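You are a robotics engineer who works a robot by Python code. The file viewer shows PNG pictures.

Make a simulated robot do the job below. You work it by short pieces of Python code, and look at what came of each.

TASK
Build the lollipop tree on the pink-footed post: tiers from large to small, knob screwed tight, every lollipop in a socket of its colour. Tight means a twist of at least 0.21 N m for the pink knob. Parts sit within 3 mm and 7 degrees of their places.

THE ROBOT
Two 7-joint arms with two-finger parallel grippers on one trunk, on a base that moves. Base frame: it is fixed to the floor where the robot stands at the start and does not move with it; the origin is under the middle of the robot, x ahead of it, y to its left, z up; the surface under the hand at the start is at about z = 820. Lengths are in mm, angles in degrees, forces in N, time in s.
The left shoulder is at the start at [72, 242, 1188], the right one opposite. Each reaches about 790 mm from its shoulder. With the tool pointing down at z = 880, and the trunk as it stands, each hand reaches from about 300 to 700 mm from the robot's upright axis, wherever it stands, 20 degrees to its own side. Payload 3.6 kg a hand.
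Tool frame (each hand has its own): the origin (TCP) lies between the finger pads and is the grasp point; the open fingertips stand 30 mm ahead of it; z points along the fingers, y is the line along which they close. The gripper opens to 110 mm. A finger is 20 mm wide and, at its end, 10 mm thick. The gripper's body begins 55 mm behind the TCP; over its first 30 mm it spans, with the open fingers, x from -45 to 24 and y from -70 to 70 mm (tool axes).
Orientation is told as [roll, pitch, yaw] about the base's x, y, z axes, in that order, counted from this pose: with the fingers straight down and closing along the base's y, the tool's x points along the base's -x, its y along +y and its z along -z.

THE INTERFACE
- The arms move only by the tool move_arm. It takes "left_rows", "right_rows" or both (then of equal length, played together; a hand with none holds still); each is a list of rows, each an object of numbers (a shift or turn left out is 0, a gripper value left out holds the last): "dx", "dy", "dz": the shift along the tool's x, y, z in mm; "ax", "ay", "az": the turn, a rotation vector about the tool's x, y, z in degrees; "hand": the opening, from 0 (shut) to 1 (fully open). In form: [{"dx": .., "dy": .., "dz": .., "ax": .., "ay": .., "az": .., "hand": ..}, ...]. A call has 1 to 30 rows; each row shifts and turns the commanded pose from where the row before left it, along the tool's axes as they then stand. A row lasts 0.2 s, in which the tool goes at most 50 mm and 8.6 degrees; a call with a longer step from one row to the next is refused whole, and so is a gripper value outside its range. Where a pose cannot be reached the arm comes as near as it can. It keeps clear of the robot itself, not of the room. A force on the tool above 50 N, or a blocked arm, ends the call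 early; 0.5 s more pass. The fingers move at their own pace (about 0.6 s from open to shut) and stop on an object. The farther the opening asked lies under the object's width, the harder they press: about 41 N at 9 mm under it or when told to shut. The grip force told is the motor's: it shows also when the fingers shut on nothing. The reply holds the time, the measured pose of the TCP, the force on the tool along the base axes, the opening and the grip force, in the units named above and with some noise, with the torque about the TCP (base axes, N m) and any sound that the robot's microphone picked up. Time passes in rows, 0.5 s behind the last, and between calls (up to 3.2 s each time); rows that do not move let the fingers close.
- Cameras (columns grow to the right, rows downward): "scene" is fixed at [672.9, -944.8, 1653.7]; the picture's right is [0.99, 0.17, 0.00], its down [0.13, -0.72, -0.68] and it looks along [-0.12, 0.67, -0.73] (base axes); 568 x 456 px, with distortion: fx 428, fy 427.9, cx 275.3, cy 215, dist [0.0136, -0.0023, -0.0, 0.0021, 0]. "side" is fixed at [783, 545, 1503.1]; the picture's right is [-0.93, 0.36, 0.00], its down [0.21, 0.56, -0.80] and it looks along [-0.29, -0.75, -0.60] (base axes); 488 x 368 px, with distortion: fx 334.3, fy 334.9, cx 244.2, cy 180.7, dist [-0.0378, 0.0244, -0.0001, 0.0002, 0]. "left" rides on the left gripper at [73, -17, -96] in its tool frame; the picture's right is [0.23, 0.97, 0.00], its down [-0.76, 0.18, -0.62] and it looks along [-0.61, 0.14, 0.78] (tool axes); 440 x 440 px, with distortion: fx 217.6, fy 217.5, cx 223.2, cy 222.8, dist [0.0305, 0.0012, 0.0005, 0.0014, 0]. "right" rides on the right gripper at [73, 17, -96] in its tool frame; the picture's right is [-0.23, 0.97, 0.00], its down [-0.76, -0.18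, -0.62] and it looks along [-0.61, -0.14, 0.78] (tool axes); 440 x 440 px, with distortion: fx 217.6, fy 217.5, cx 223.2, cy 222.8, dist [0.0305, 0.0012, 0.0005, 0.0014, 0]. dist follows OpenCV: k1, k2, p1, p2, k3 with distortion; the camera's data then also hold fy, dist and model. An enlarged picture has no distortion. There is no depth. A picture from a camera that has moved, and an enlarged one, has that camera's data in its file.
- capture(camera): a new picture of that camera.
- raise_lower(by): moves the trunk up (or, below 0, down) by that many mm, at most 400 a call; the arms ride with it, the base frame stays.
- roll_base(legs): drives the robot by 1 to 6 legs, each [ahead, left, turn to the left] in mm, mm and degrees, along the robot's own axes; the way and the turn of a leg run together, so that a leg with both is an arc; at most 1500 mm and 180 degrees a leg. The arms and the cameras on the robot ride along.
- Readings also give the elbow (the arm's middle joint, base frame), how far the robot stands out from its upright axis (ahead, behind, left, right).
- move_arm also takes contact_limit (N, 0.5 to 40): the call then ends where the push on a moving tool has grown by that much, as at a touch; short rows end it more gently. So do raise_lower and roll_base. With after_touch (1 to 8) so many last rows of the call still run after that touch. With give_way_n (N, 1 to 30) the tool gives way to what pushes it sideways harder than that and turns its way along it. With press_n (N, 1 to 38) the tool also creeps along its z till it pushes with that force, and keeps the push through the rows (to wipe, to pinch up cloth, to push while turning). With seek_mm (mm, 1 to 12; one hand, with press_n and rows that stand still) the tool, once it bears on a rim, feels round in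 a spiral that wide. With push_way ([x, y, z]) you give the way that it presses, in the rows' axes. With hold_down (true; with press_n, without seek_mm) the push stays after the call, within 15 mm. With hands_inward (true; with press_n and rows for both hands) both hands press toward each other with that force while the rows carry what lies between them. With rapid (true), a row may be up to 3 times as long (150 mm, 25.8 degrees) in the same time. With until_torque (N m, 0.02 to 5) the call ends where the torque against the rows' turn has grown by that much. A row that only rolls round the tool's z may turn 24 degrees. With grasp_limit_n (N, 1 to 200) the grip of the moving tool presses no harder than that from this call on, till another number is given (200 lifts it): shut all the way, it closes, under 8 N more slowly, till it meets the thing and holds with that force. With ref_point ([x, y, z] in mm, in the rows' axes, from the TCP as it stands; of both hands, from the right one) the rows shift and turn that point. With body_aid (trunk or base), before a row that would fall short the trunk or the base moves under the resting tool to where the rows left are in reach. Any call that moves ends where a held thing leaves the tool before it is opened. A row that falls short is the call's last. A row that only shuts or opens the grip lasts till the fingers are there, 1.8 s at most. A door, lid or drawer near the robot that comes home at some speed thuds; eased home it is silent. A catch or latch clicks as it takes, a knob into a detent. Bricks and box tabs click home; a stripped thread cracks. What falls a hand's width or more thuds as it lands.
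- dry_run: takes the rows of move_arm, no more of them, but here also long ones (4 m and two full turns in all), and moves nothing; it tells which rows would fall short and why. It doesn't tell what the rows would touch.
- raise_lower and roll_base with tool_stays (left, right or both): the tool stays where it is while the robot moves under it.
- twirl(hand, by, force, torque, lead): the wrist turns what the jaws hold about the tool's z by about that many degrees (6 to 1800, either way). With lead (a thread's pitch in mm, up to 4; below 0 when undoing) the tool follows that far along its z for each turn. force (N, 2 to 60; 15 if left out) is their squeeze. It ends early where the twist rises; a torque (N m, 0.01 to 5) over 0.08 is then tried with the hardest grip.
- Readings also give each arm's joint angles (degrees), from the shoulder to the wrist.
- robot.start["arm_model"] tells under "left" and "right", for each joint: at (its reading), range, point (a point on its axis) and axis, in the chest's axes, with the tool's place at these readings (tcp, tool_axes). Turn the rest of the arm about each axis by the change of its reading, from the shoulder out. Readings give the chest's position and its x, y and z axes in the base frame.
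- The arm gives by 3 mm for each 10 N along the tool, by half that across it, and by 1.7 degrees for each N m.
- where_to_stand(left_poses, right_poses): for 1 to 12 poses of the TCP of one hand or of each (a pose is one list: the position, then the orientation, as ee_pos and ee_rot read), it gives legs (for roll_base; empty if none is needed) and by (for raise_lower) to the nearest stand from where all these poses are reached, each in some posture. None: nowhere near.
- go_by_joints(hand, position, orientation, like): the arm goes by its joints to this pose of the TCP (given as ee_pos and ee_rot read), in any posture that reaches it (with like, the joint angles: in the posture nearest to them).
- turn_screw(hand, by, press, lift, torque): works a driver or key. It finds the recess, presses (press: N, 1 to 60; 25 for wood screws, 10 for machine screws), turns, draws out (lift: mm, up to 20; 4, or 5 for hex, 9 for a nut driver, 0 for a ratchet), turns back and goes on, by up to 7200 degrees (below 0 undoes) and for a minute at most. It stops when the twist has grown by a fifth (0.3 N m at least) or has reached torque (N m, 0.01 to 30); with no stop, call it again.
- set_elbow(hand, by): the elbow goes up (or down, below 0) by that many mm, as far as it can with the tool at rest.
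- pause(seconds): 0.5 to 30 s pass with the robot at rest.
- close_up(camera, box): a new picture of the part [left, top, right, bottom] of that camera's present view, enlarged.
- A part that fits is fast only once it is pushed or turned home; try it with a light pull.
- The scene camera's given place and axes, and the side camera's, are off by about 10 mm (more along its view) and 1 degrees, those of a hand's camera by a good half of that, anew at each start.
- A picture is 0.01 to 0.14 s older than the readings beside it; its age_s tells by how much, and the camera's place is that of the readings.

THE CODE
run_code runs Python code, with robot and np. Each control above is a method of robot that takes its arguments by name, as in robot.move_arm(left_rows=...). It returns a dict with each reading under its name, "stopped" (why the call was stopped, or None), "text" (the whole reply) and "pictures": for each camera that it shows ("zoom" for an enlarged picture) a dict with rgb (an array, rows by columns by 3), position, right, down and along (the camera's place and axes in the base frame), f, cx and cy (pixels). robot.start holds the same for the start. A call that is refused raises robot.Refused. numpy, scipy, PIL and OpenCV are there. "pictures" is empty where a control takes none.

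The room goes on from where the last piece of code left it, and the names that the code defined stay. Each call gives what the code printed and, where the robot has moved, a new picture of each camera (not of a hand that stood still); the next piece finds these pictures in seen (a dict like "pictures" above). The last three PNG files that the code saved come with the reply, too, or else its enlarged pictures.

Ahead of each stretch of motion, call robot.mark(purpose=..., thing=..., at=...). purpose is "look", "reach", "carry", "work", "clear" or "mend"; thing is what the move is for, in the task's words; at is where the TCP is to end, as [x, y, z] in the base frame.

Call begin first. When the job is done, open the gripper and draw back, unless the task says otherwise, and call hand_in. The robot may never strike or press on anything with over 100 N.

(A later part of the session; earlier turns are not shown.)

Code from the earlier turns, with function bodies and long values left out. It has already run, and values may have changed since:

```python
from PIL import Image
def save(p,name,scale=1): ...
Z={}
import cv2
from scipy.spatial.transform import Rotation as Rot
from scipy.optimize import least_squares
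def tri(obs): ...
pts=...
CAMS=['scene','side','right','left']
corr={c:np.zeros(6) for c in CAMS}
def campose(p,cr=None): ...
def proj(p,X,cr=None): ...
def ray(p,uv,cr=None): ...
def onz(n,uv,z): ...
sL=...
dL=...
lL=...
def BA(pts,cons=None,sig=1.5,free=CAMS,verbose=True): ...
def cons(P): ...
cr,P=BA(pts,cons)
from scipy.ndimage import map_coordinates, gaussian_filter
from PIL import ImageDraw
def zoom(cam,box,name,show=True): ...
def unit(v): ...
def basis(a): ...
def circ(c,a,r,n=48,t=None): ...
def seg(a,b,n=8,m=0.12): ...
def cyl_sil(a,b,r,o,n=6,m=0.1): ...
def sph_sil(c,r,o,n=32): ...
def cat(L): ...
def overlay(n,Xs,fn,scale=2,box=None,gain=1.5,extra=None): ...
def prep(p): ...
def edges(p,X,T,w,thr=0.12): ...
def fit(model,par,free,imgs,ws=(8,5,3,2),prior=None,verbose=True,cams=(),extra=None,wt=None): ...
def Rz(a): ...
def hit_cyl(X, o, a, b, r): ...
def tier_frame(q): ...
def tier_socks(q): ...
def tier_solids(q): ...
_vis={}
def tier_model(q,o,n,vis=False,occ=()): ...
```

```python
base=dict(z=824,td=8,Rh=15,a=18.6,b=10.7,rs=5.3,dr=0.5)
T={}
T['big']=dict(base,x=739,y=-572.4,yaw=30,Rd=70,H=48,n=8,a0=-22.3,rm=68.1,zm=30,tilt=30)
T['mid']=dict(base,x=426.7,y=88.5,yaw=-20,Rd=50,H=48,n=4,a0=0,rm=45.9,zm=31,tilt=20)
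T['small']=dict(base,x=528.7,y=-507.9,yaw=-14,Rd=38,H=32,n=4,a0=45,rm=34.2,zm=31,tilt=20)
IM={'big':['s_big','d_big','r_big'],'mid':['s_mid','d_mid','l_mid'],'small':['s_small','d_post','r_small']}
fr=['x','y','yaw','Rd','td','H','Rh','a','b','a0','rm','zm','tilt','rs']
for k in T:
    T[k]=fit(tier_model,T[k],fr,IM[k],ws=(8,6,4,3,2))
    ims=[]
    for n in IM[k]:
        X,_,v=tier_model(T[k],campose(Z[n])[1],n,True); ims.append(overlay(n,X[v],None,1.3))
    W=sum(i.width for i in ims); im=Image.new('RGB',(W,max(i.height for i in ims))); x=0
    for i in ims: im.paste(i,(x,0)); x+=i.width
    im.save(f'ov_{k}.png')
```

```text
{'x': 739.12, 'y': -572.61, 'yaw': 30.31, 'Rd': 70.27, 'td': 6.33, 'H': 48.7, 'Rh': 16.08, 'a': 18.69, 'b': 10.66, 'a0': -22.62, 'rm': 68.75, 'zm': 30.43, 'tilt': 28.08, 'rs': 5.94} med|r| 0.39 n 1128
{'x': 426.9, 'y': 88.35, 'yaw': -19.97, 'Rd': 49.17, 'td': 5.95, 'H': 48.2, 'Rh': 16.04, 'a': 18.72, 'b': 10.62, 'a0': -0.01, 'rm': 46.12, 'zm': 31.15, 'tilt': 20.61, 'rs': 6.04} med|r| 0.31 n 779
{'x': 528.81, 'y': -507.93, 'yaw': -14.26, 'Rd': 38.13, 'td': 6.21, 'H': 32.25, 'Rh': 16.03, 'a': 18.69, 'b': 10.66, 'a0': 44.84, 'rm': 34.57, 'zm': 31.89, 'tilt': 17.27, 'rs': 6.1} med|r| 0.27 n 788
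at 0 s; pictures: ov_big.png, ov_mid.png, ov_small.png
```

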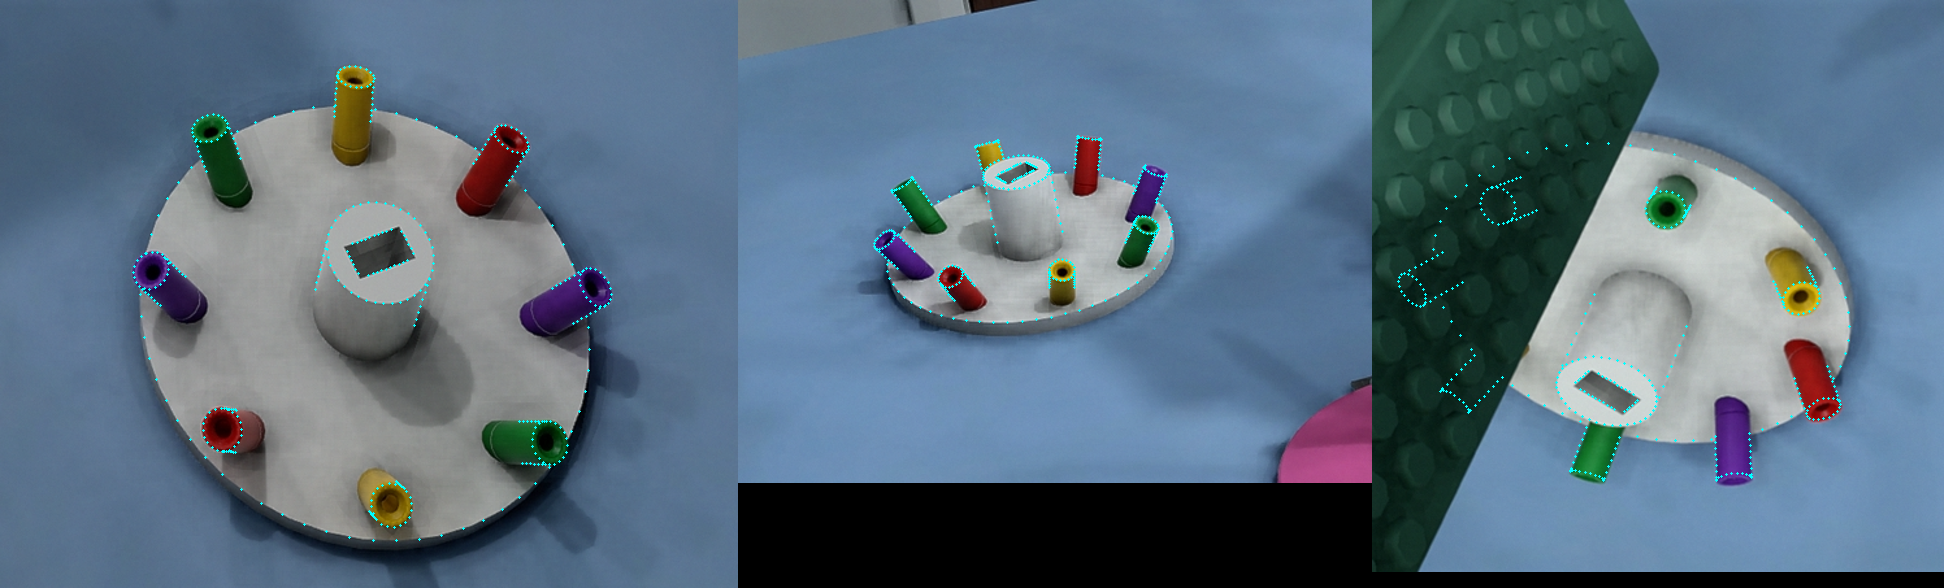

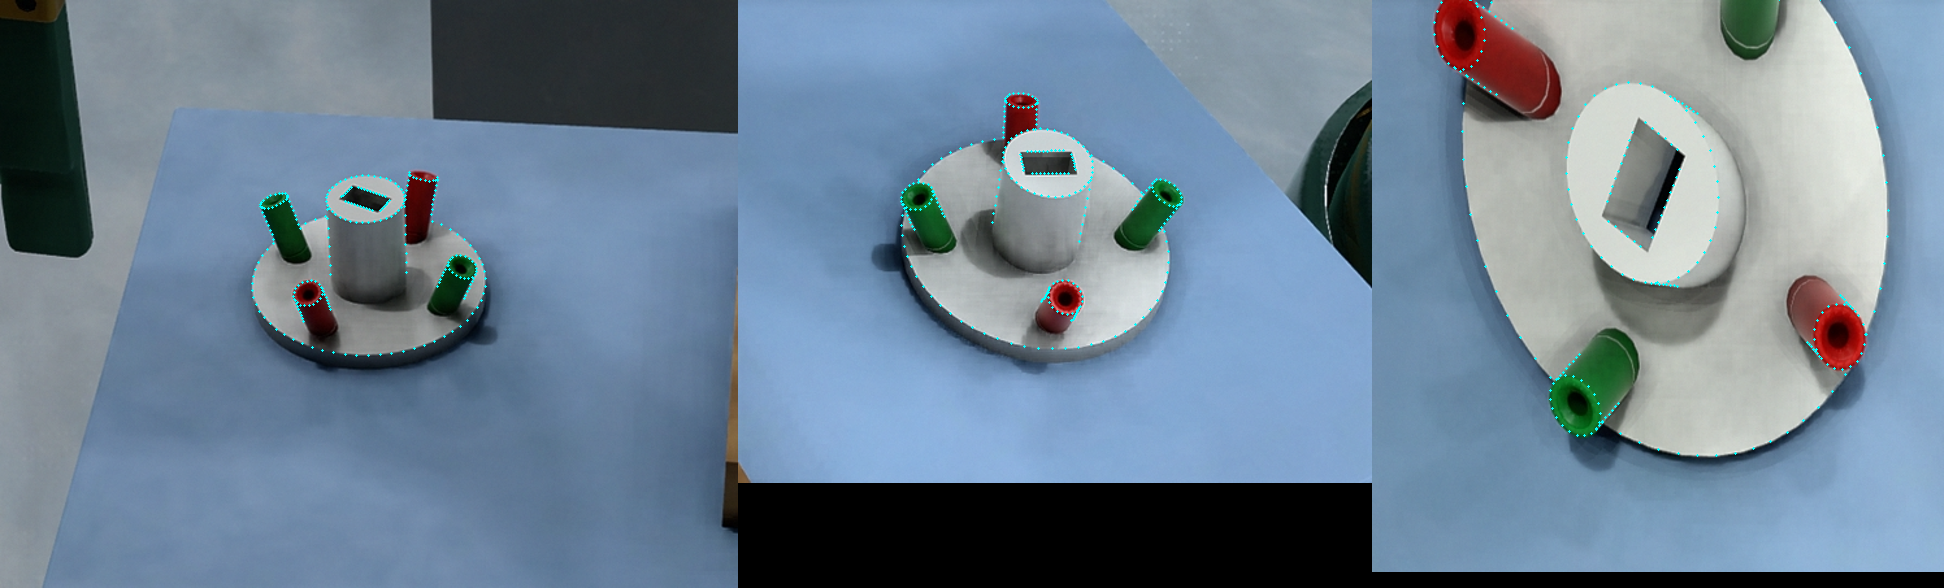

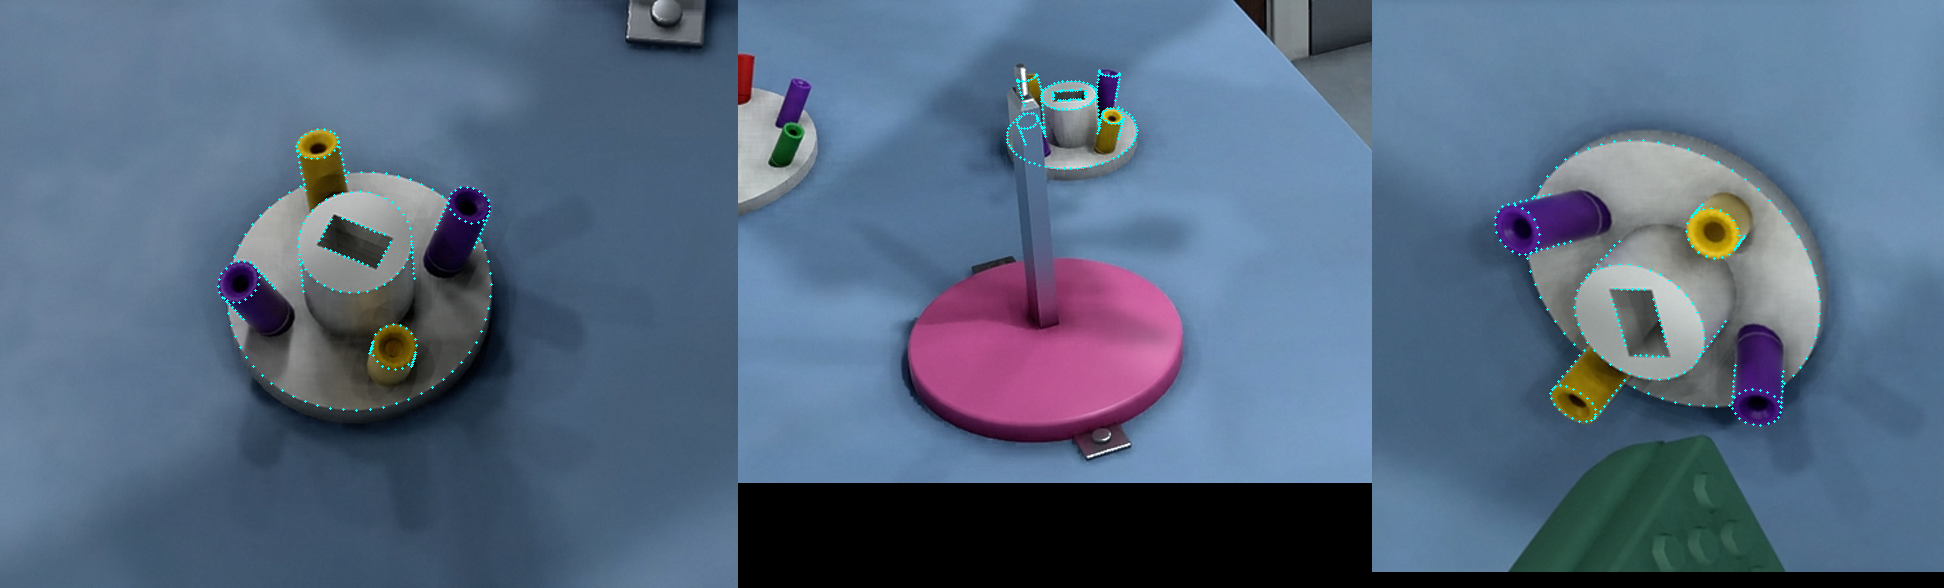

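```python
def zoom_at(cam,X,half,name,ref=None,show=False):
    """enlarge round base point X; half = half size of the box in px"""
    p=ref if ref is not None else Z[cam+'_0']
    u,v=proj(p,X); H,W=p['rgb'].shape[:2]
    hw=half*W/H
    u=np.clip(u,hw,W-hw); v=np.clip(v,half,H-half)
    return zoom(cam,[u-hw,v-half,u+hw,v+half],name,show)
def tile(ims,fn,cols=None):
    cols=cols or len(ims); rows=(len(ims)+cols-1)//cols
    w=max(i.width for i in ims); h=max(i.height for i in ims)
    im=Image.new('RGB',(w*cols,h*rows))
    for k,i in enumerate(ims): im.paste(i,(w*(k%cols),h*(k//cols)))
    im.save(fn)
def crop_at(n,X,half,scale,Xs=None,gain=1.6):
    u,v=proj(Z[n],X); b=(int(u-half),int(v-half),int(u-half)+2*half,int(v-half)+2*half)
    print(n,'crop origin',b[:2],'scale',scale)
    return overlay(n,Xs,None,scale,b,gain)
Xp=np.array([595.4,-318.3,982]); Xk=np.array([765,-63.6,843]); 
for c,k in(('scene','s'),('side','d'),('right','r')):
    zoom_at(c,Xp,30,k+'_ptop'); zoom_at(c,Xk,30,k+'_knob2')
tile([crop_at(k+'_ptop',Xp,80,3) for k in'sdr'],'a.png')
tile([crop_at(k+'_knob2',Xk,90,2.67) for k in'sdr'],'b.png')
Xl=P['L00']-[0,0,20]
zoom_at('scene',Xl,30,'s_l00'); zoom_at('side',P['L33']-[0,0,20],30,'d_l33'); zoom_at('left',Xl,30,'l_l00')
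tile([crop_at('s_l00',Xl,120,2),crop_at('d_l33',P['L33']-[0,0,20],120,2),crop_at('l_l00',Xl,120,2)],'c.png')
```

```text
s_ptop crop origin (203, 146) scale 3
d_ptop crop origin (164, 106) scale 3
r_ptop crop origin (139, 140) scale 3
s_knob2 crop origin (194, 136) scale 2.67
d_knob2 crop origin (154, 95) scale 2.67
r_knob2 crop origin (131, 129) scale 2.67
s_l00 crop origin (164, 106) scale 2
d_l33 crop origin (124, 65) scale 2
l_l00 crop origin (98, 99) scale 2
at 0 s; pictures: a.png, b.png, c.png
```

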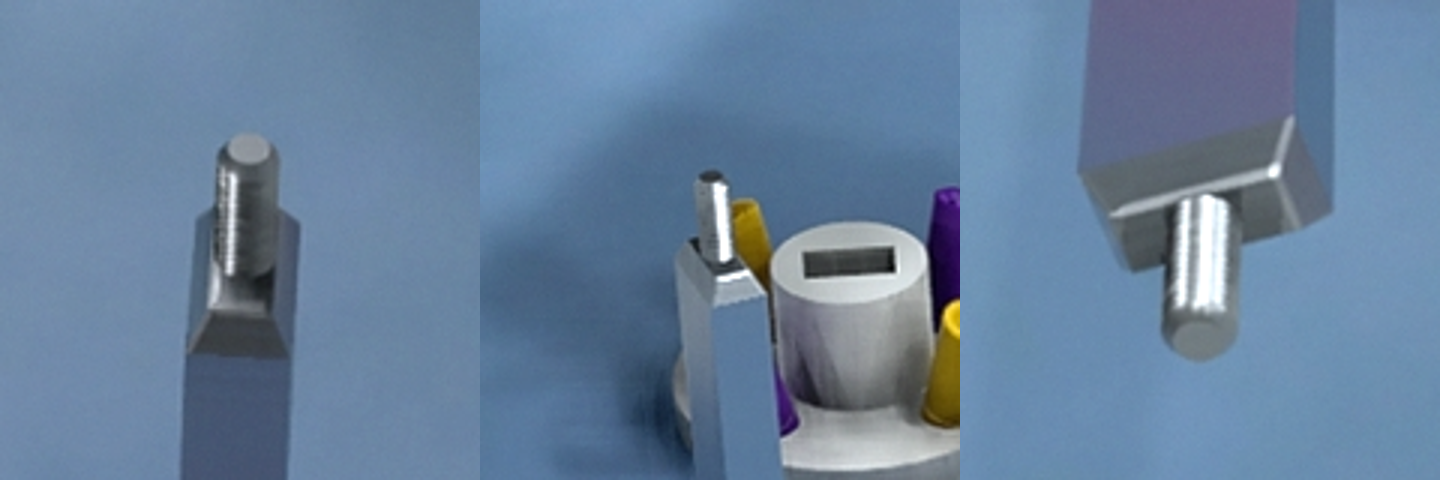

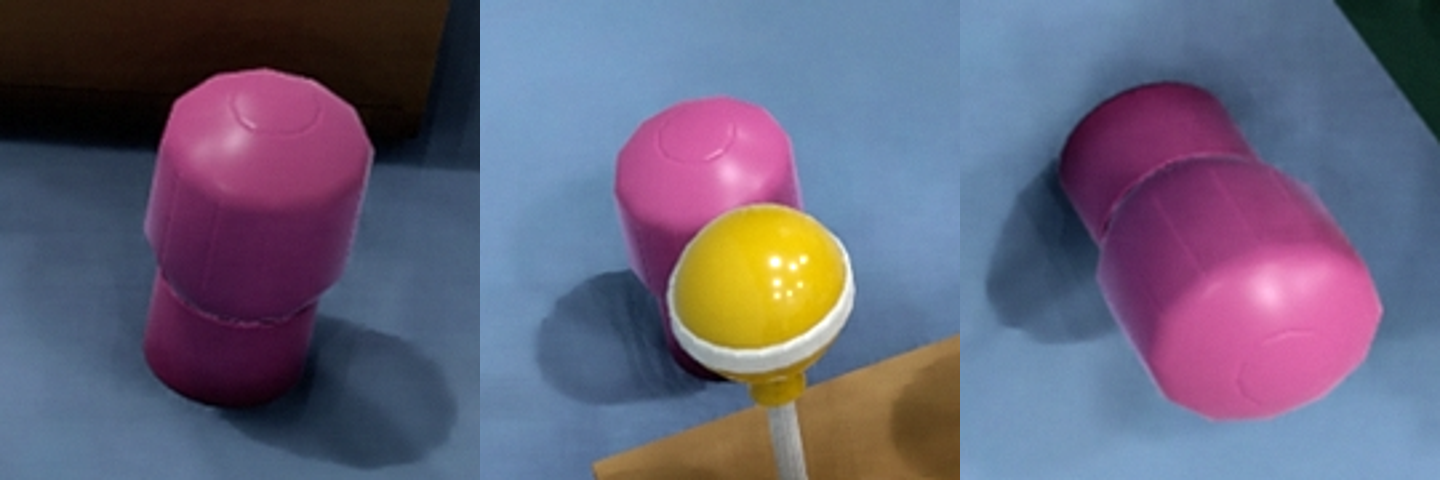

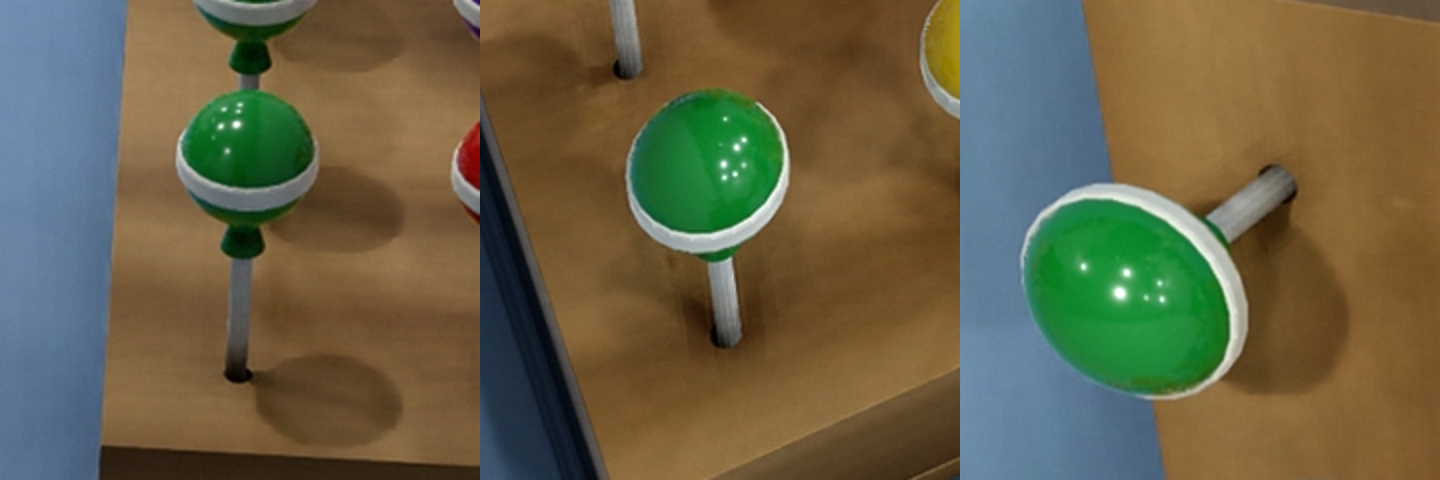

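```python
def post_model(q,o,n):
    R=Rz(q['yaw']); c=np.array([q['x'],q['y'],0]); up=np.array([0,0,1.]); L=[]; V=[]
    def add(m,v=True): L.append(m); V.append(np.ones(len(m[0]),bool)&v)
    sg=((1,1),(-1,1),(-1,-1),(1,-1))
    K=[c+R@np.array([sx*q['a']/2,sy*q['b']/2,0]) for sx,sy in sg]
    K2=[c+R@np.array([sx*(q['a']/2-q['ch']),sy*(q['b']/2-q['ch']),0]) for sx,sy in sg]
    fv=[((K[i]+K[(i+1)%4])/2-c)@(o-(K[i]+K[(i+1)%4])/2)>0 for i in range(4)]
    zlo=q.get('zlo',q['zf'])
    for i in range(4):
        add(seg(K[i]+up*zlo,K[i]+up*q['zs'],24,0.03),(fv[i] or fv[i-1]))
        add(seg(K[i]+up*q['zs'],K[(i+1)%4]+up*q['zs'],8),fv[i])
        add(seg(K[i]+up*q['zf'],K[(i+1)%4]+up*q['zf'],8),fv[i] and zlo==q['zf'])
        add(seg(K2[i]+up*q['zt'],K2[(i+1)%4]+up*q['zt'],6),fv[i])
    add(cyl_sil(c+up*q['zt'],c+up*(q['ze']-1),q['r'],o,8))
    add(circ(c+up*q['ze'],up,q['r2'],16))
    X,Tt=circ(c+up*(q['zf']-1),up,q['Rf'],64); add((X,Tt),((X-c)@(o-c)<0)&(zlo==q['zf']))
    X,Tt=circ(c+up*q['z0'],up,q['Rf'],64); add((X,Tt),((X-c)[:,:2]@unit((o-c)[:2])>0.3*q['Rf'])&(zlo==q['zf']))
    X,Tt=cat(L); return X,Tt,np.concatenate(V)
PO=dict(x=595.4,y=-318.3,yaw=94.7,a=18,b=10,ch=2,zf=836,zs=972,zt=976,ze=994,r=3,r2=2,Rf=70,z0=822)
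print(onz('s_post',(284,272),836),onz('s_post',(145,280),834),onz('s_post',(424,290),834))
print(tri([('s_ptop',(203+187/3,146+354/3)),('r_ptop',(139+(1080-960)/3,140+175/3))]))
print(tri([('s_ptop',(203+213/3,146+316/3)),('r_ptop',(139+(1113-960)/3,140+217/3))]))
print(tri([('s_post',(274,272)),('r_post',(188,202))]))
```

```text
[ 596.01 -318.6   836.  ] [ 527.67 -333.92  834.  ] [ 666.45 -316.42  834.  ]
(array([ 591.61, -327.57,  975.46]), [0.1, 0.1])
(array([ 593.73, -325.34,  978.83]), [0.1, 0.1])
(array([ 592.04, -328.13,  847.28]), [0.0, 0.0])
at 0 s; pictures: none, as the robot has not moved
```

```python
PO.update(zs=975.4,zt=978.8,zf=840)
pi_=['s_post','d_post','r_post','s_ptop','d_ptop','r_ptop']
PO=fit(post_model,PO,['x','y','yaw','a','b','ch','zf','zs','zt','ze','r','r2','Rf','z0'],pi_,ws=(10,8,6,4,3,2))
tile([overlay(n,(lambda m:m[0][m[2]])(post_model(PO,campose(Z[n])[1],n)),None,1.3) for n in pi_[:3]],'a.png')
def knob_model(q,o,n):
    c=np.array([q['x'],q['y'],0]); up=np.array([0,0,1.]); L=[];V=[]
    def add(m,v=True): L.append(m); V.append(np.ones(len(m[0]),bool)&v)
    add(cyl_sil(c+up*q['z0'],c+up*(q['z0']+10),q['r1'],o,8),n[0]!='d')
    add(cyl_sil(c+up*(q['z0']+22),c+up*(q['z0']+35),q['r2'],o,10))
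    X,Tt=circ(c+up*q['z0'],up,q['r1'],40); add((X,Tt),((X-c)[:,:2]@unit((o-c)[:2])>0.2*q['r1'])&(n[0]!='d'))
    X,Tt=circ(c+up*q['z2'],up,q['r2'],40); add((X,Tt),((X-c)[:,:2]@unit((o-c)[:2])<-0.2*q['r1']))
    add(circ(c+up*q['z3'],up,q['r3'],24))
    X,Tt=cat(L); return X,Tt,np.concatenate(V)
print(tri([('s_knob2',(194+276/2.67,136+105/2.67)),('d_knob2',(154+(697-480)/2.67,95+133/2.67)),('r_knob2',(131+(1283-960)/2.67,129+370/2.67))]))
KN=dict(x=765,y=-63.5,z0=822,r1=11,r2=14,z2=860,z3=866,r3=5.5)
ki=['s_knob2','d_knob2','r_knob2']
KN=fit(knob_model,KN,list(KN),ki,ws=(8,6,4,3,2))
tile([crop_at(n,Xk,90,2.67,(lambda m:m[0][m[2]])(knob_model(KN,campose(Z[n])[1],n))) for n in ki],'b.png')
def lol_axis(q): return unit([np.tan(np.radians(q['tx'])),np.tan(np.radians(q['ty'])),1])
def lol_parts(c,ax,q,o,s0,s1):
    L=[];V=[]
    def add(m,v=True): L.append(m); V.append(np.ones(len(m[0]),bool)&v)
    X,Tt=sph_sil(c,q['R'],o,48); h=(X-c)@ax
    d=o-X; d/=np.linalg.norm(d,axis=1)[:,None]
    add((X,Tt),~hit_cyl(X,o,c-ax*q['hb']*1.3,c+ax*q['hb']*1.3,q['Rb']+.6)&(np.abs(h)>q['hb']+0.5))
    w=o-c; sgn=np.sign(w@ax); w=unit(w-ax*(w@ax))
    def occl(X):
        d=o-X; d/=np.linalg.norm(d,axis=1)[:,None]; t=((c-X)*d).sum(1)
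        return (t>0)&(np.linalg.norm(X+d*t[:,None]-c,axis=1)<q['R']+0.3)
    X,Tt=circ(c-ax*q['hb']*sgn,ax,q['Rb'],40); add((X,Tt),((X-c)@w>0.15*q['Rb']))
    X,Tt=circ(c+ax*q['hb']*sgn,ax,q['Rb'],40); add((X,Tt),((X-c)@w<-0.1*q['Rb'])&~occl(X))
    X,Tt=circ(c+ax*q['hb']*sgn,ax,np.sqrt(q['R']**2-q['hb']**2),40); add((X,Tt),((X-c)@w>0.15*q['Rb']))
    X,Tt=cyl_sil(c-ax*s0,c-ax*s1,q['rk'],o,20,0.0); add((X,Tt),~occl(X+(c-X)/np.linalg.norm(c-X,axis=1)[:,None]*1.5))
    X,Tt=cat(L); return X,Tt,np.concatenate(V)
def lol_model(q,o,n):
    return lol_parts(np.array([q['x'],q['y'],q['z']]),lol_axis(q),q,o,24,q.get('s1',47))
LP=dict(R=13,Rb=13.7,hb=2,rk=2)
q=dict(LP,x=P['L00'][0],y=P['L00'][1],z=P['L00'][2],tx=-1.8,ty=1.4)
li=['s_l00','d_rack','l_l00']
q=fit(lol_model,q,['x','y','z','tx','ty','R','Rb','hb','rk'],li,ws=(5,4,3,2,2))
tile([crop_at(n,Xl,120,2,(lambda m:m[0][m[2]])(lol_model(q,campose(Z[n])[1],n))) for n in li],'c.png')
```

```text
{'x': 595.84, 'y': -318.59, 'yaw': 93.92, 'a': 18.03, 'b': 10.23, 'ch': 2.32, 'zf': 846.33, 'zs': 975.42, 'zt': 979.53, 'ze': 992.79, 'r': 1.92, 'r2': 2.73, 'Rf': 70.35, 'z0': 822.58} med|r| 0.45 n 798
(array([765.53, -63.54, 868.36]), [0.2, 0.1, 0.1])
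{'x': 765.6, 'y': -63.2, 'z0': 822.05, 'r1': 10.95, 'r2': 13.21, 'z2': 862.56, 'z3': 869.42, 'r3': 6.27} med|r| 0.43 n 231
s_knob2 crop origin (194, 136) scale 2.67
d_knob2 crop origin (154, 95) scale 2.67
r_knob2 crop origin (131, 129) scale 2.67
code12:33: RuntimeWarning: invalid value encountered in sqrt
  X,Tt=circ(c+ax*q['hb']*sgn,ax,np.sqrt(q['R']**2-q['hb']**2),40); add((X,Tt),((X-c)@w>0.15*q['Rb']))
{'x': 612.82, 'y': -6.11, 'z': 906.43, 'tx': -1.16, 'ty': 0.63, 'R': 12.26, 'Rb': 12.31, 'hb': 2.54, 'rk': 1.96} med|r| 0.36 n 306
s_l00 crop origin (164, 106) scale 2
d_rack crop origin (161, -70) scale 2
l_l00 crop origin (98, 99) scale 2
at 0 s; pictures: b.png, c.png
```

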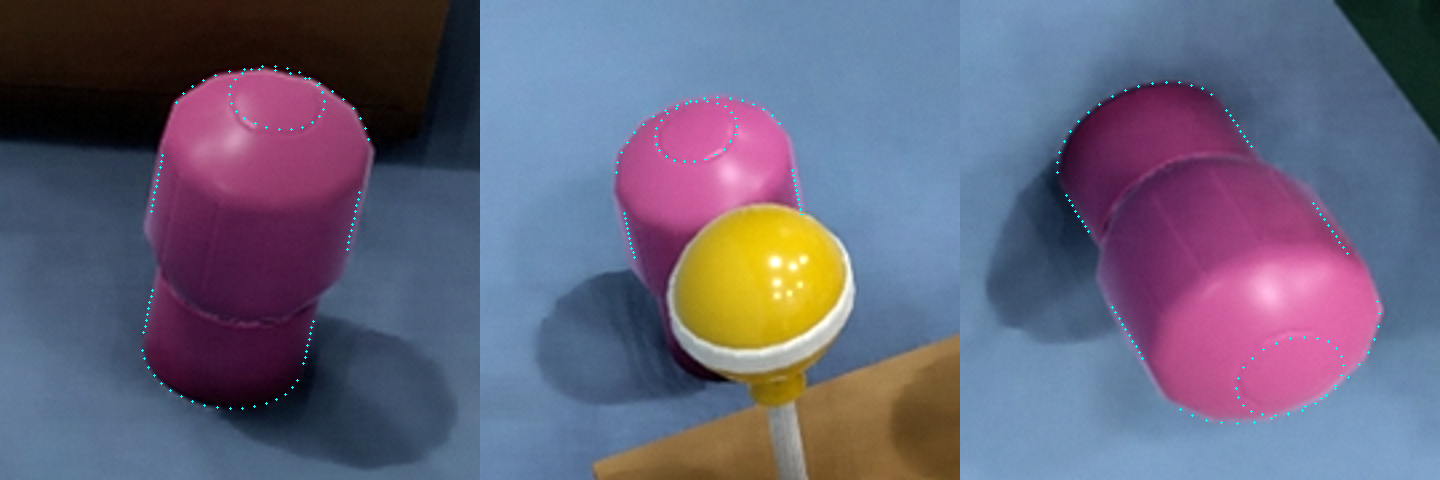

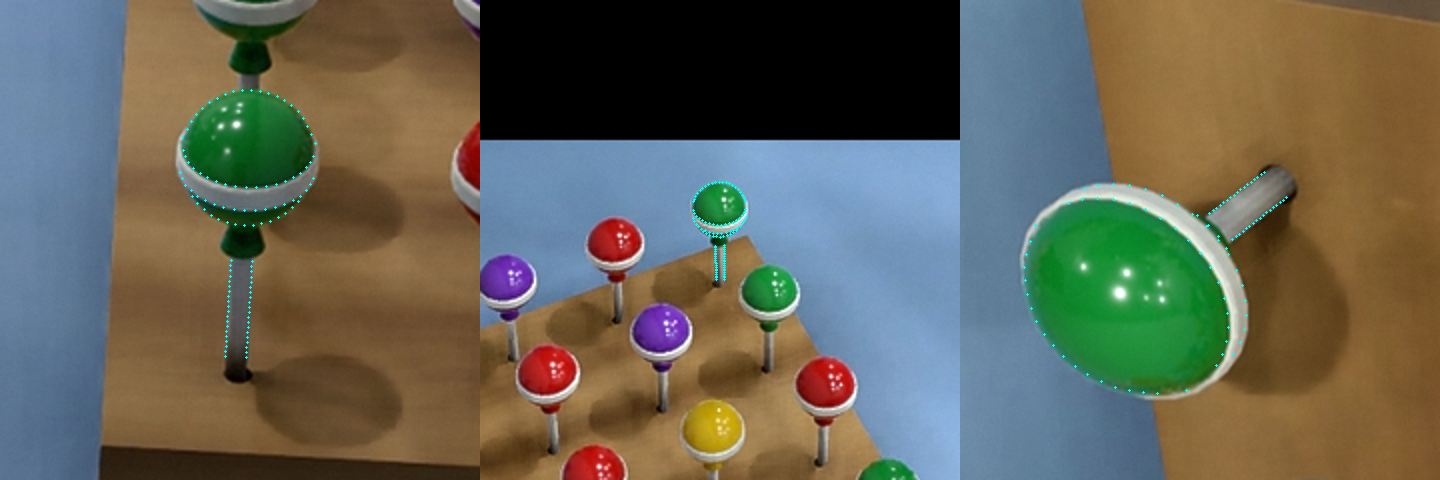

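```python
Xs=np.vstack([circ([0,0,z],[0,0,1],r,60)[0] for z,r in((820,130),(600,170),(300,270),(1000,200))])
tile([overlay('scene_0',Xs,None,1.8),overlay('side_0',Xs,None,2.1)],'a.png')
print(onz('side_0',(330,330),600))
def wts(**k):
    r=robot.where_to_stand(**k); print(r['text']); return r
wts(right_poses=[[739,-572,860,0,0,0],[596,-318,1060,0,0,0],[529,-508,850,0,0,0]])
wts(left_poses=[[427,88,860,0,0,0],[596,-318,1060,0,0,0],[750,171,906,0,0,0]])
wts(right_poses=[[427,88,860,0,0,0],[596,-318,1060,0,0,0],[750,171,906,0,0,0],[763,6,906,0,0,0]])
wts(right_poses=[[739,-572,860,0,0,0],[427,88,860,0,0,0],[596,-318,1060,0,0,0],[750,171,906,0,0,0],[763,6,906,0,0,0]])
```

```text
[364.3  164.13 600.  ]
legs: [[225.0, -225.0, 0.0]]
by: 0.0
legs: [[225.0, -150.0, 0.0], [0.0, 0.0, -15.0]]
by: 100.0
legs: [[150.0, -75.0, 0.0], [0.0, 0.0, 60.0]]
by: 0.0
legs: [[150.0, -150.0, 0.0], [0.0, 0.0, 60.0]]
by: -100.0
at 0 s; pictures: scene, side
```

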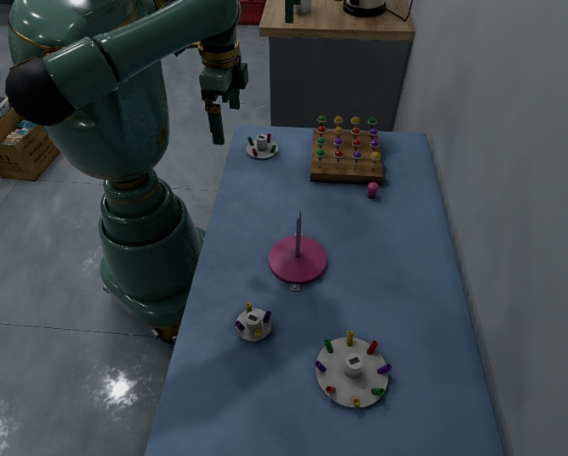

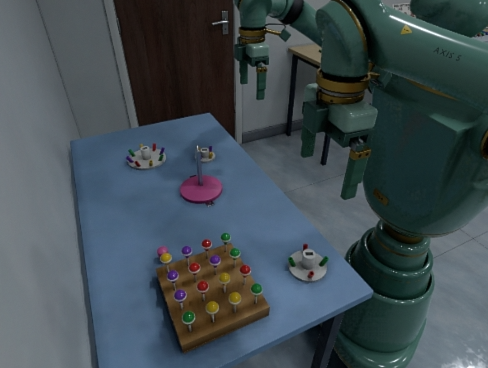

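View /workdir/runs/start0/a.png

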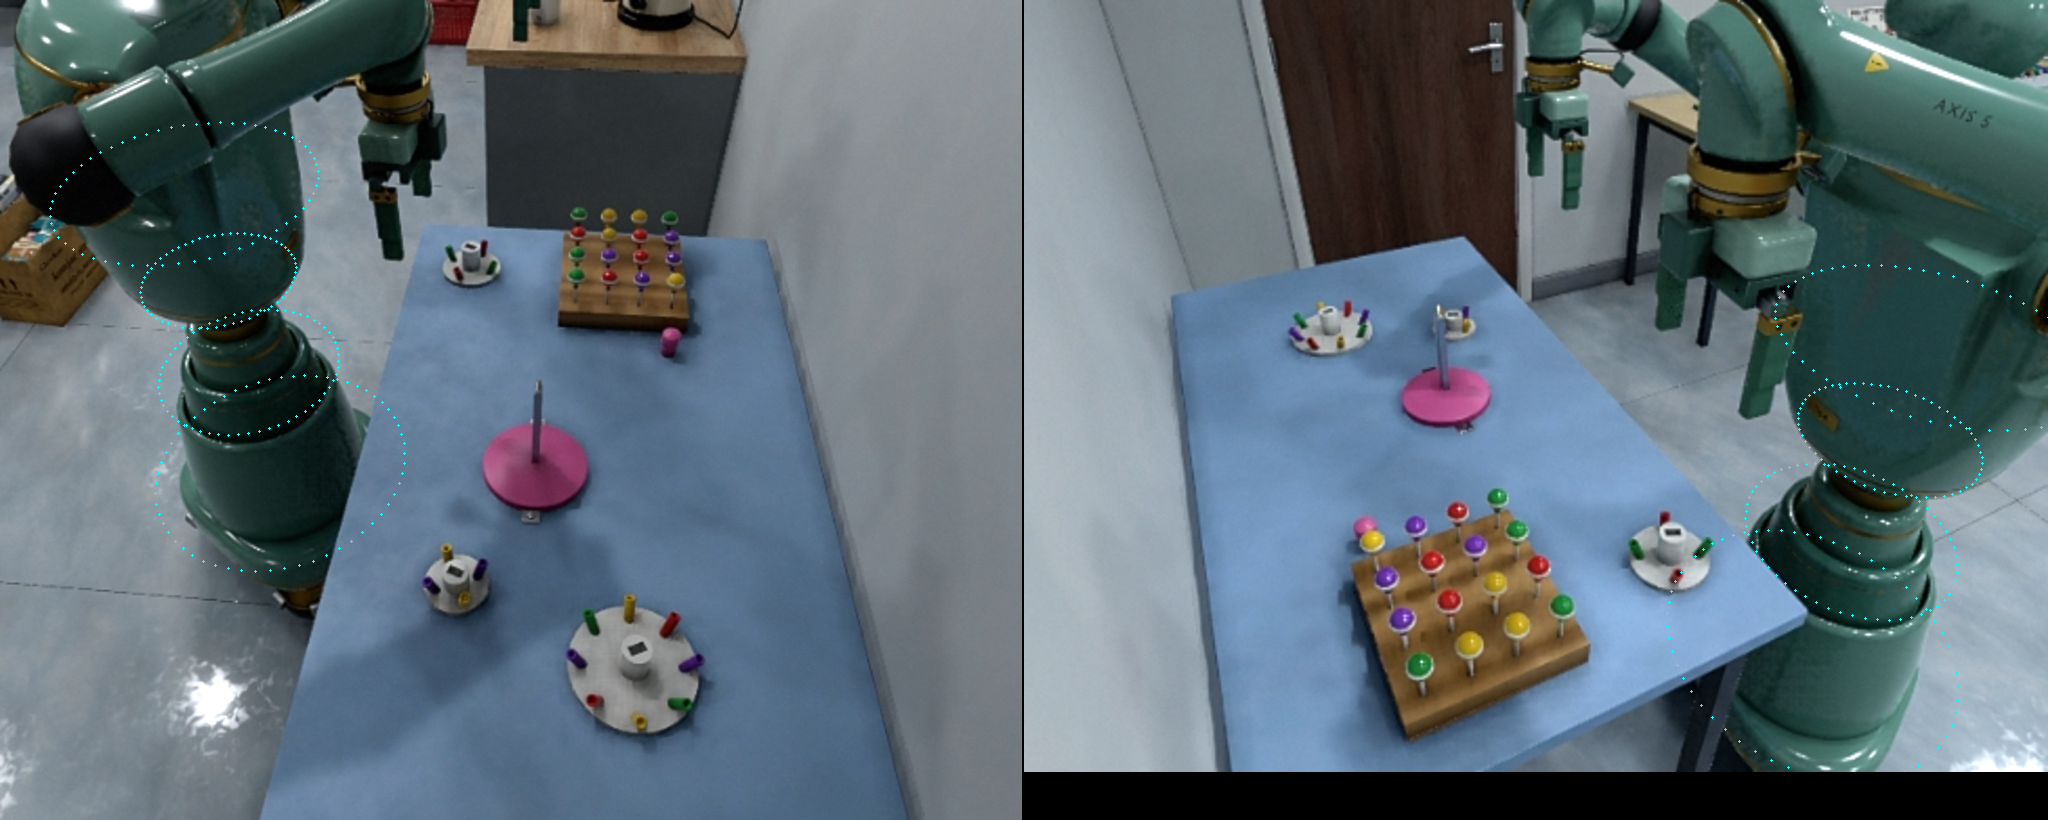

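```python
AM=robot.start['arm_model']
R0=np.diag([-1.,1,-1])
def rpy2R(r): return Rot.from_euler('xyz',r,degrees=True).as_matrix()@R0
def R2rpy(R): return Rot.from_matrix(R@R0.T).as_euler('xyz',degrees=True)
def rv(ax,a):
    x,y,z=ax; K=np.array([[0,-z,y],[z,0,-x],[-y,x,0]]); return np.eye(3)+np.sin(a)*K+(1-np.cos(a))*K@K
AMn={h:dict(at=np.array(AM[h]['at']),rng=np.array(AM[h]['range']),pt=np.array(AM[h]['point']),ax=np.array([unit(a) for a in AM[h]['axis']]),tcp=np.array(AM[h]['tcp']),Rt=np.array(AM[h]['tool_axes'])) for h in AM}
ch0=(np.array(robot.start['chest position']),np.array(robot.start['chest axes']).T)
print(ch0[1]@AMn['left']['tcp']+ch0[0], ch0[1]@AMn['left']['Rt'], ch0[1]@AMn['left']['Rt'].T)
def fk(h,q,jac=False):
    m=AMn[h]; R=np.eye(3); t=np.zeros(3); ps=[];axs=[]
    for i in range(7):
        ps.append(R@m['pt'][i]+t); axs.append(R@m['ax'][i])
        Ri=rv(m['ax'][i],np.radians(q[i]-m['at'][i])); t=t+R@(m['pt'][i]-Ri@m['pt'][i]); R=R@Ri
    p=R@m['tcp']+t; Rt=R@m['Rt'].T
    if jac:
        ps=np.array(ps);axs=np.array(axs); return p,Rt,np.vstack([np.cross(axs,p-ps).T,axs.T]),ps
    return p,Rt
def chest(stand):
    x,y,hd,dz=stand; return Rz(hd)@(ch0[0]-[1.3,-.5,0])+[x,y,dz],Rz(hd)@ch0[1]
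def ik(h,ch,p,R,q0,it=60,marg=4):
    m=AMn[h]; p=ch[1].T@(np.asarray(p)-ch[0]); R=ch[1].T@R; q=np.array(q0,float); lo=m['rng'][:,0]+marg; hi=m['rng'][:,1]-marg
    for k in range(it):
        pp,RR,J,_=fk(h,q,True); e=np.concatenate([(p-pp),200*Rot.from_matrix(R@RR.T).as_rotvec()]); J[3:]*=200
        if np.linalg.norm(e)<0.3 and k>6: break
        e*=min(1,80/(np.linalg.norm(e)+1e-9))
        g=np.radians(np.clip(np.clip(lo+25-q,0,None)-np.clip(q-hi+25,0,None),-10,10))*(0.5 if k<it-15 else 0)
        W=np.ones(7)
        for _ in range(3):
            Jw=J*W; Ji=Jw.T@np.linalg.inv(Jw@Jw.T+25*np.eye(6)); dq=Ji@e+(np.eye(7)-Ji@Jw)@(g*W); dq*=W
            qn=q+np.degrees(dq); bad=((qn<lo)&(dq<0))|((qn>hi)&(dq>0))
            if not bad.any(): break
            W[bad]=0
        q=np.clip(q+np.degrees(dq),lo,hi)
    pp,RR=fk(h,q); return q,np.linalg.norm(np.concatenate([(p-pp),200*Rot.from_matrix(R@RR.T).as_rotvec()]))
def Rtool(zdir,yaw):
    """tool z along zdir, reached from the upright pose of that yaw by the shortest lean"""
    zdir=unit(zdir); a=np.cross([0,0,-1.],zdir); s=np.linalg.norm(a)
    return (rv(a/s,np.arctan2(s,-zdir[2])) if s>1e-9 else np.eye(3))@Rz(yaw)@R0
def stack(PO):
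    out={}; z=PO['zf']
    for k in('big','mid','small'):
        q=dict(T[k]); q.update(x=PO['x'],y=PO['y'],yaw=PO['yaw'],z=z+2); out[k]=q; z+=q['H']+1.7
    return out
ST=stack(PO); SO=[(k,i)+s for k in ST for i,s in enumerate(tier_socks(ST[k]))]
qL=np.array(robot.start['left_joint angles']); qR=np.array(robot.start['right_joint angles'])
def scan(h,ch,p,zdir,q0,yaws=range(-180,180,30)):
    ok=[]
    for y in yaws:
        q1=np.array(q0); q1[6]=np.clip((q0[6]-(y-np.degrees(np.arctan2(ch[1][1,0],ch[1][0,0])))+180)%360-180,-160,160)
        q,e=ik(h,ch,p,Rtool(zdir,y),q1)
        if e<1: ok.append((y,q))
    return ok
for stand in[(170,-300,-15,100)]:
    ch=chest(stand); print('stand',stand,'shoulder',ch[1]@AMn['left']['pt'][1]+ch[0])
    for k,i,m,ax in SO:
        ok=scan('left',ch,m+ax*100,-ax,qL)
        print(k,round(np.degrees(np.arctan2(ax[1],ax[0]))),[y for y,q in ok],ok[len(ok)//2][1].round() if ok else None)
    for k in('L00','L03','L30','L33','midhub','smallhub','knobtop','posttop'):
        ok=scan('left',ch,P[k]+[0,0,17],[0,0,-1],qL); print(k,[y for y,q in ok],ok[len(ok)//2][1].round() if ok else None)
```

```text
[ 502.26  189.7  1226.96] [[-0.96 -0.   -0.29]
 [-0.    1.   -0.  ]
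 [ 0.29 -0.   -0.96]] [[-1. -0. -0.]
 [-0.  1. -0.]
 [ 0. -0. -1.]]
stand (170, -300, -15, 100) shoulder [ 300.33  -83.76 1287.81]
big 71 [-180, -150, -120, -90, -60, -30, 0, 30, 60, 90, 120, 150] [ 81.  60. -97. 109. 113. -62.  74.]
big 116 [] None
big 161 [] None
big -154 [-180, -150, -120, -90, -60, -30, 90, 120, 150] [  87.   -1. -112.  114.  107. -127.  120.]
big -109 [-180, -150, -120, -90, -60, -30, 0, 30, 90, 120, 150] [  93.  -12. -113.   76.  127. -117.  113.]
big -64 [-180, -150, -120, -90, -60, -30, 0, 30, 60, 90, 120, 150] [  88.  -16. -114.   35.  145. -122.  107.]
big -19 [-180, -150, -120, -90, -60, -30, 0, 30, 60, 90, 120, 150] [  86.   -2. -103.   30.  150. -121.   88.]
big 26 [-180, -150, -120, -90, -60, -30, 0, 30, 60, 90, 120, 150] [ 86.  32. -98.  71. 141. -94.  76.]
mid 94 [-180, -150, -120, -90, -60, -30, 0, 30, 60, 90, 120, 150] [  93.   58. -102.  129.   95.  -69.  107.]
mid -176 [-180, -150, -120, -90, -60, -30, 0, 90, 120, 150] [ 102.   15. -112.  132.   98. -106.  139.]
mid -86 [-180, -150, -120, -90, -60, -30, 0, 30, 60, 90, 120, 150] [ 106.   -2. -117.   80.  138. -103.  124.]
mid 4 [-180, -150, -120, -90, -60, -30, 0, 30, 60, 90, 120, 150] [  97.   24. -104.   78.  142.  -99.   95.]
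small 139 [] None
small -131 [-180, -150, -120, -90, -60, -30, 0, 30, 90, 120, 150] [ 108.    9. -105.  110.  126. -110.  121.]
small -41 [-180, -150, -120, -90, -60, -30, 0, 30, 60, 90, 120, 150] [ 108.   12. -110.   79.  148. -106.  112.]
small 49 [-180, -150, -120, -90, -60, -30, 0, 30, 60, 90, 120, 150] [ 103.   44. -102.  107.  130.  -85.   99.]
L00 [-180, -150, -120, -90, -60, -30, 0, 30, 60, 120, 150] [  77.   80. -101.  116.   91.  -74.   47.]
L03 [-180, -150, -120, -90, -60, -30, 0, 30, 60] [  82.   96. -109.  102.  101.  -64.  -20.]
L30 [-180, -150, -120, -90, -60, -30, 0, 30, 60, 150] [ 74.  62. -87.  78. 106. -82.  26.]
L33 [-180, -150, -120, -90, -60, -30, 0, 30, 60] [ 67.  71. -82.  62. 114. -79. -33.]
midhub [-180, -150, -120, -90, -60, -30, 0, 30, 60, 120, 150] [  88.  112. -137.  132.   63.  -57.   35.]
smallhub [-180, -150, -120, -90, -60, -30, 0, 30, 90, 120, 150] [  73.  -10. -103.   67.   95.  -88.   94.]
knobtop [-180, -150, -120, -90, -60, -30, 0, 30, 60, 150] [ 70.  51. -87.  74. 100. -80.  33.]
posttop [-180, -150, -120, -90, -60, -30, 0, 30, 90, 120, 150] [ 90.  30. -97. 111. 110. -99.  98.]
at 0 s; pictures: none, as the robot has not moved
```

```python
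zoom('side',[285,50,405,210],'d_gl',False); zoom('side',[215,10,315,110],'d_gr',False); zoom('scene',[165,30,285,150],'s_gr',False)
def grip_pts(p,R,w=110):
    L=[]
    for sg in(1,-1):
        for x in(-10,10):
            for y in(w/2,w/2+10): L.append(seg([x,sg*y,30],[x,sg*y,-20],6,0)[0])
    for z in(-55,-85):
        K=[[-45,-70,z],[24,-70,z],[24,70,z],[-45,70,z]]
        for i in range(4): L.append(seg(K[i],K[(i+1)%4],10,0)[0])
    L.append(np.array([[73,17,-96],[73,-17,-96],[0,0,0]]))
    return np.vstack(L)@R.T+p
st=robot.start
GL=grip_pts(np.array(st['left_ee_pos']),rpy2R(st['left_ee_rot'])); GR=grip_pts(np.array(st['right_ee_pos']),rpy2R(st['right_ee_rot']))
overlay('d_gl',GL,'a.png',2,gain=2); overlay('d_gr',GR,'b.png',2,gain=2); overlay('s_gr',GR,'c.png',1.7,gain=2.2)
```

```text
at 0 s; pictures: a.png, b.png, c.png
```

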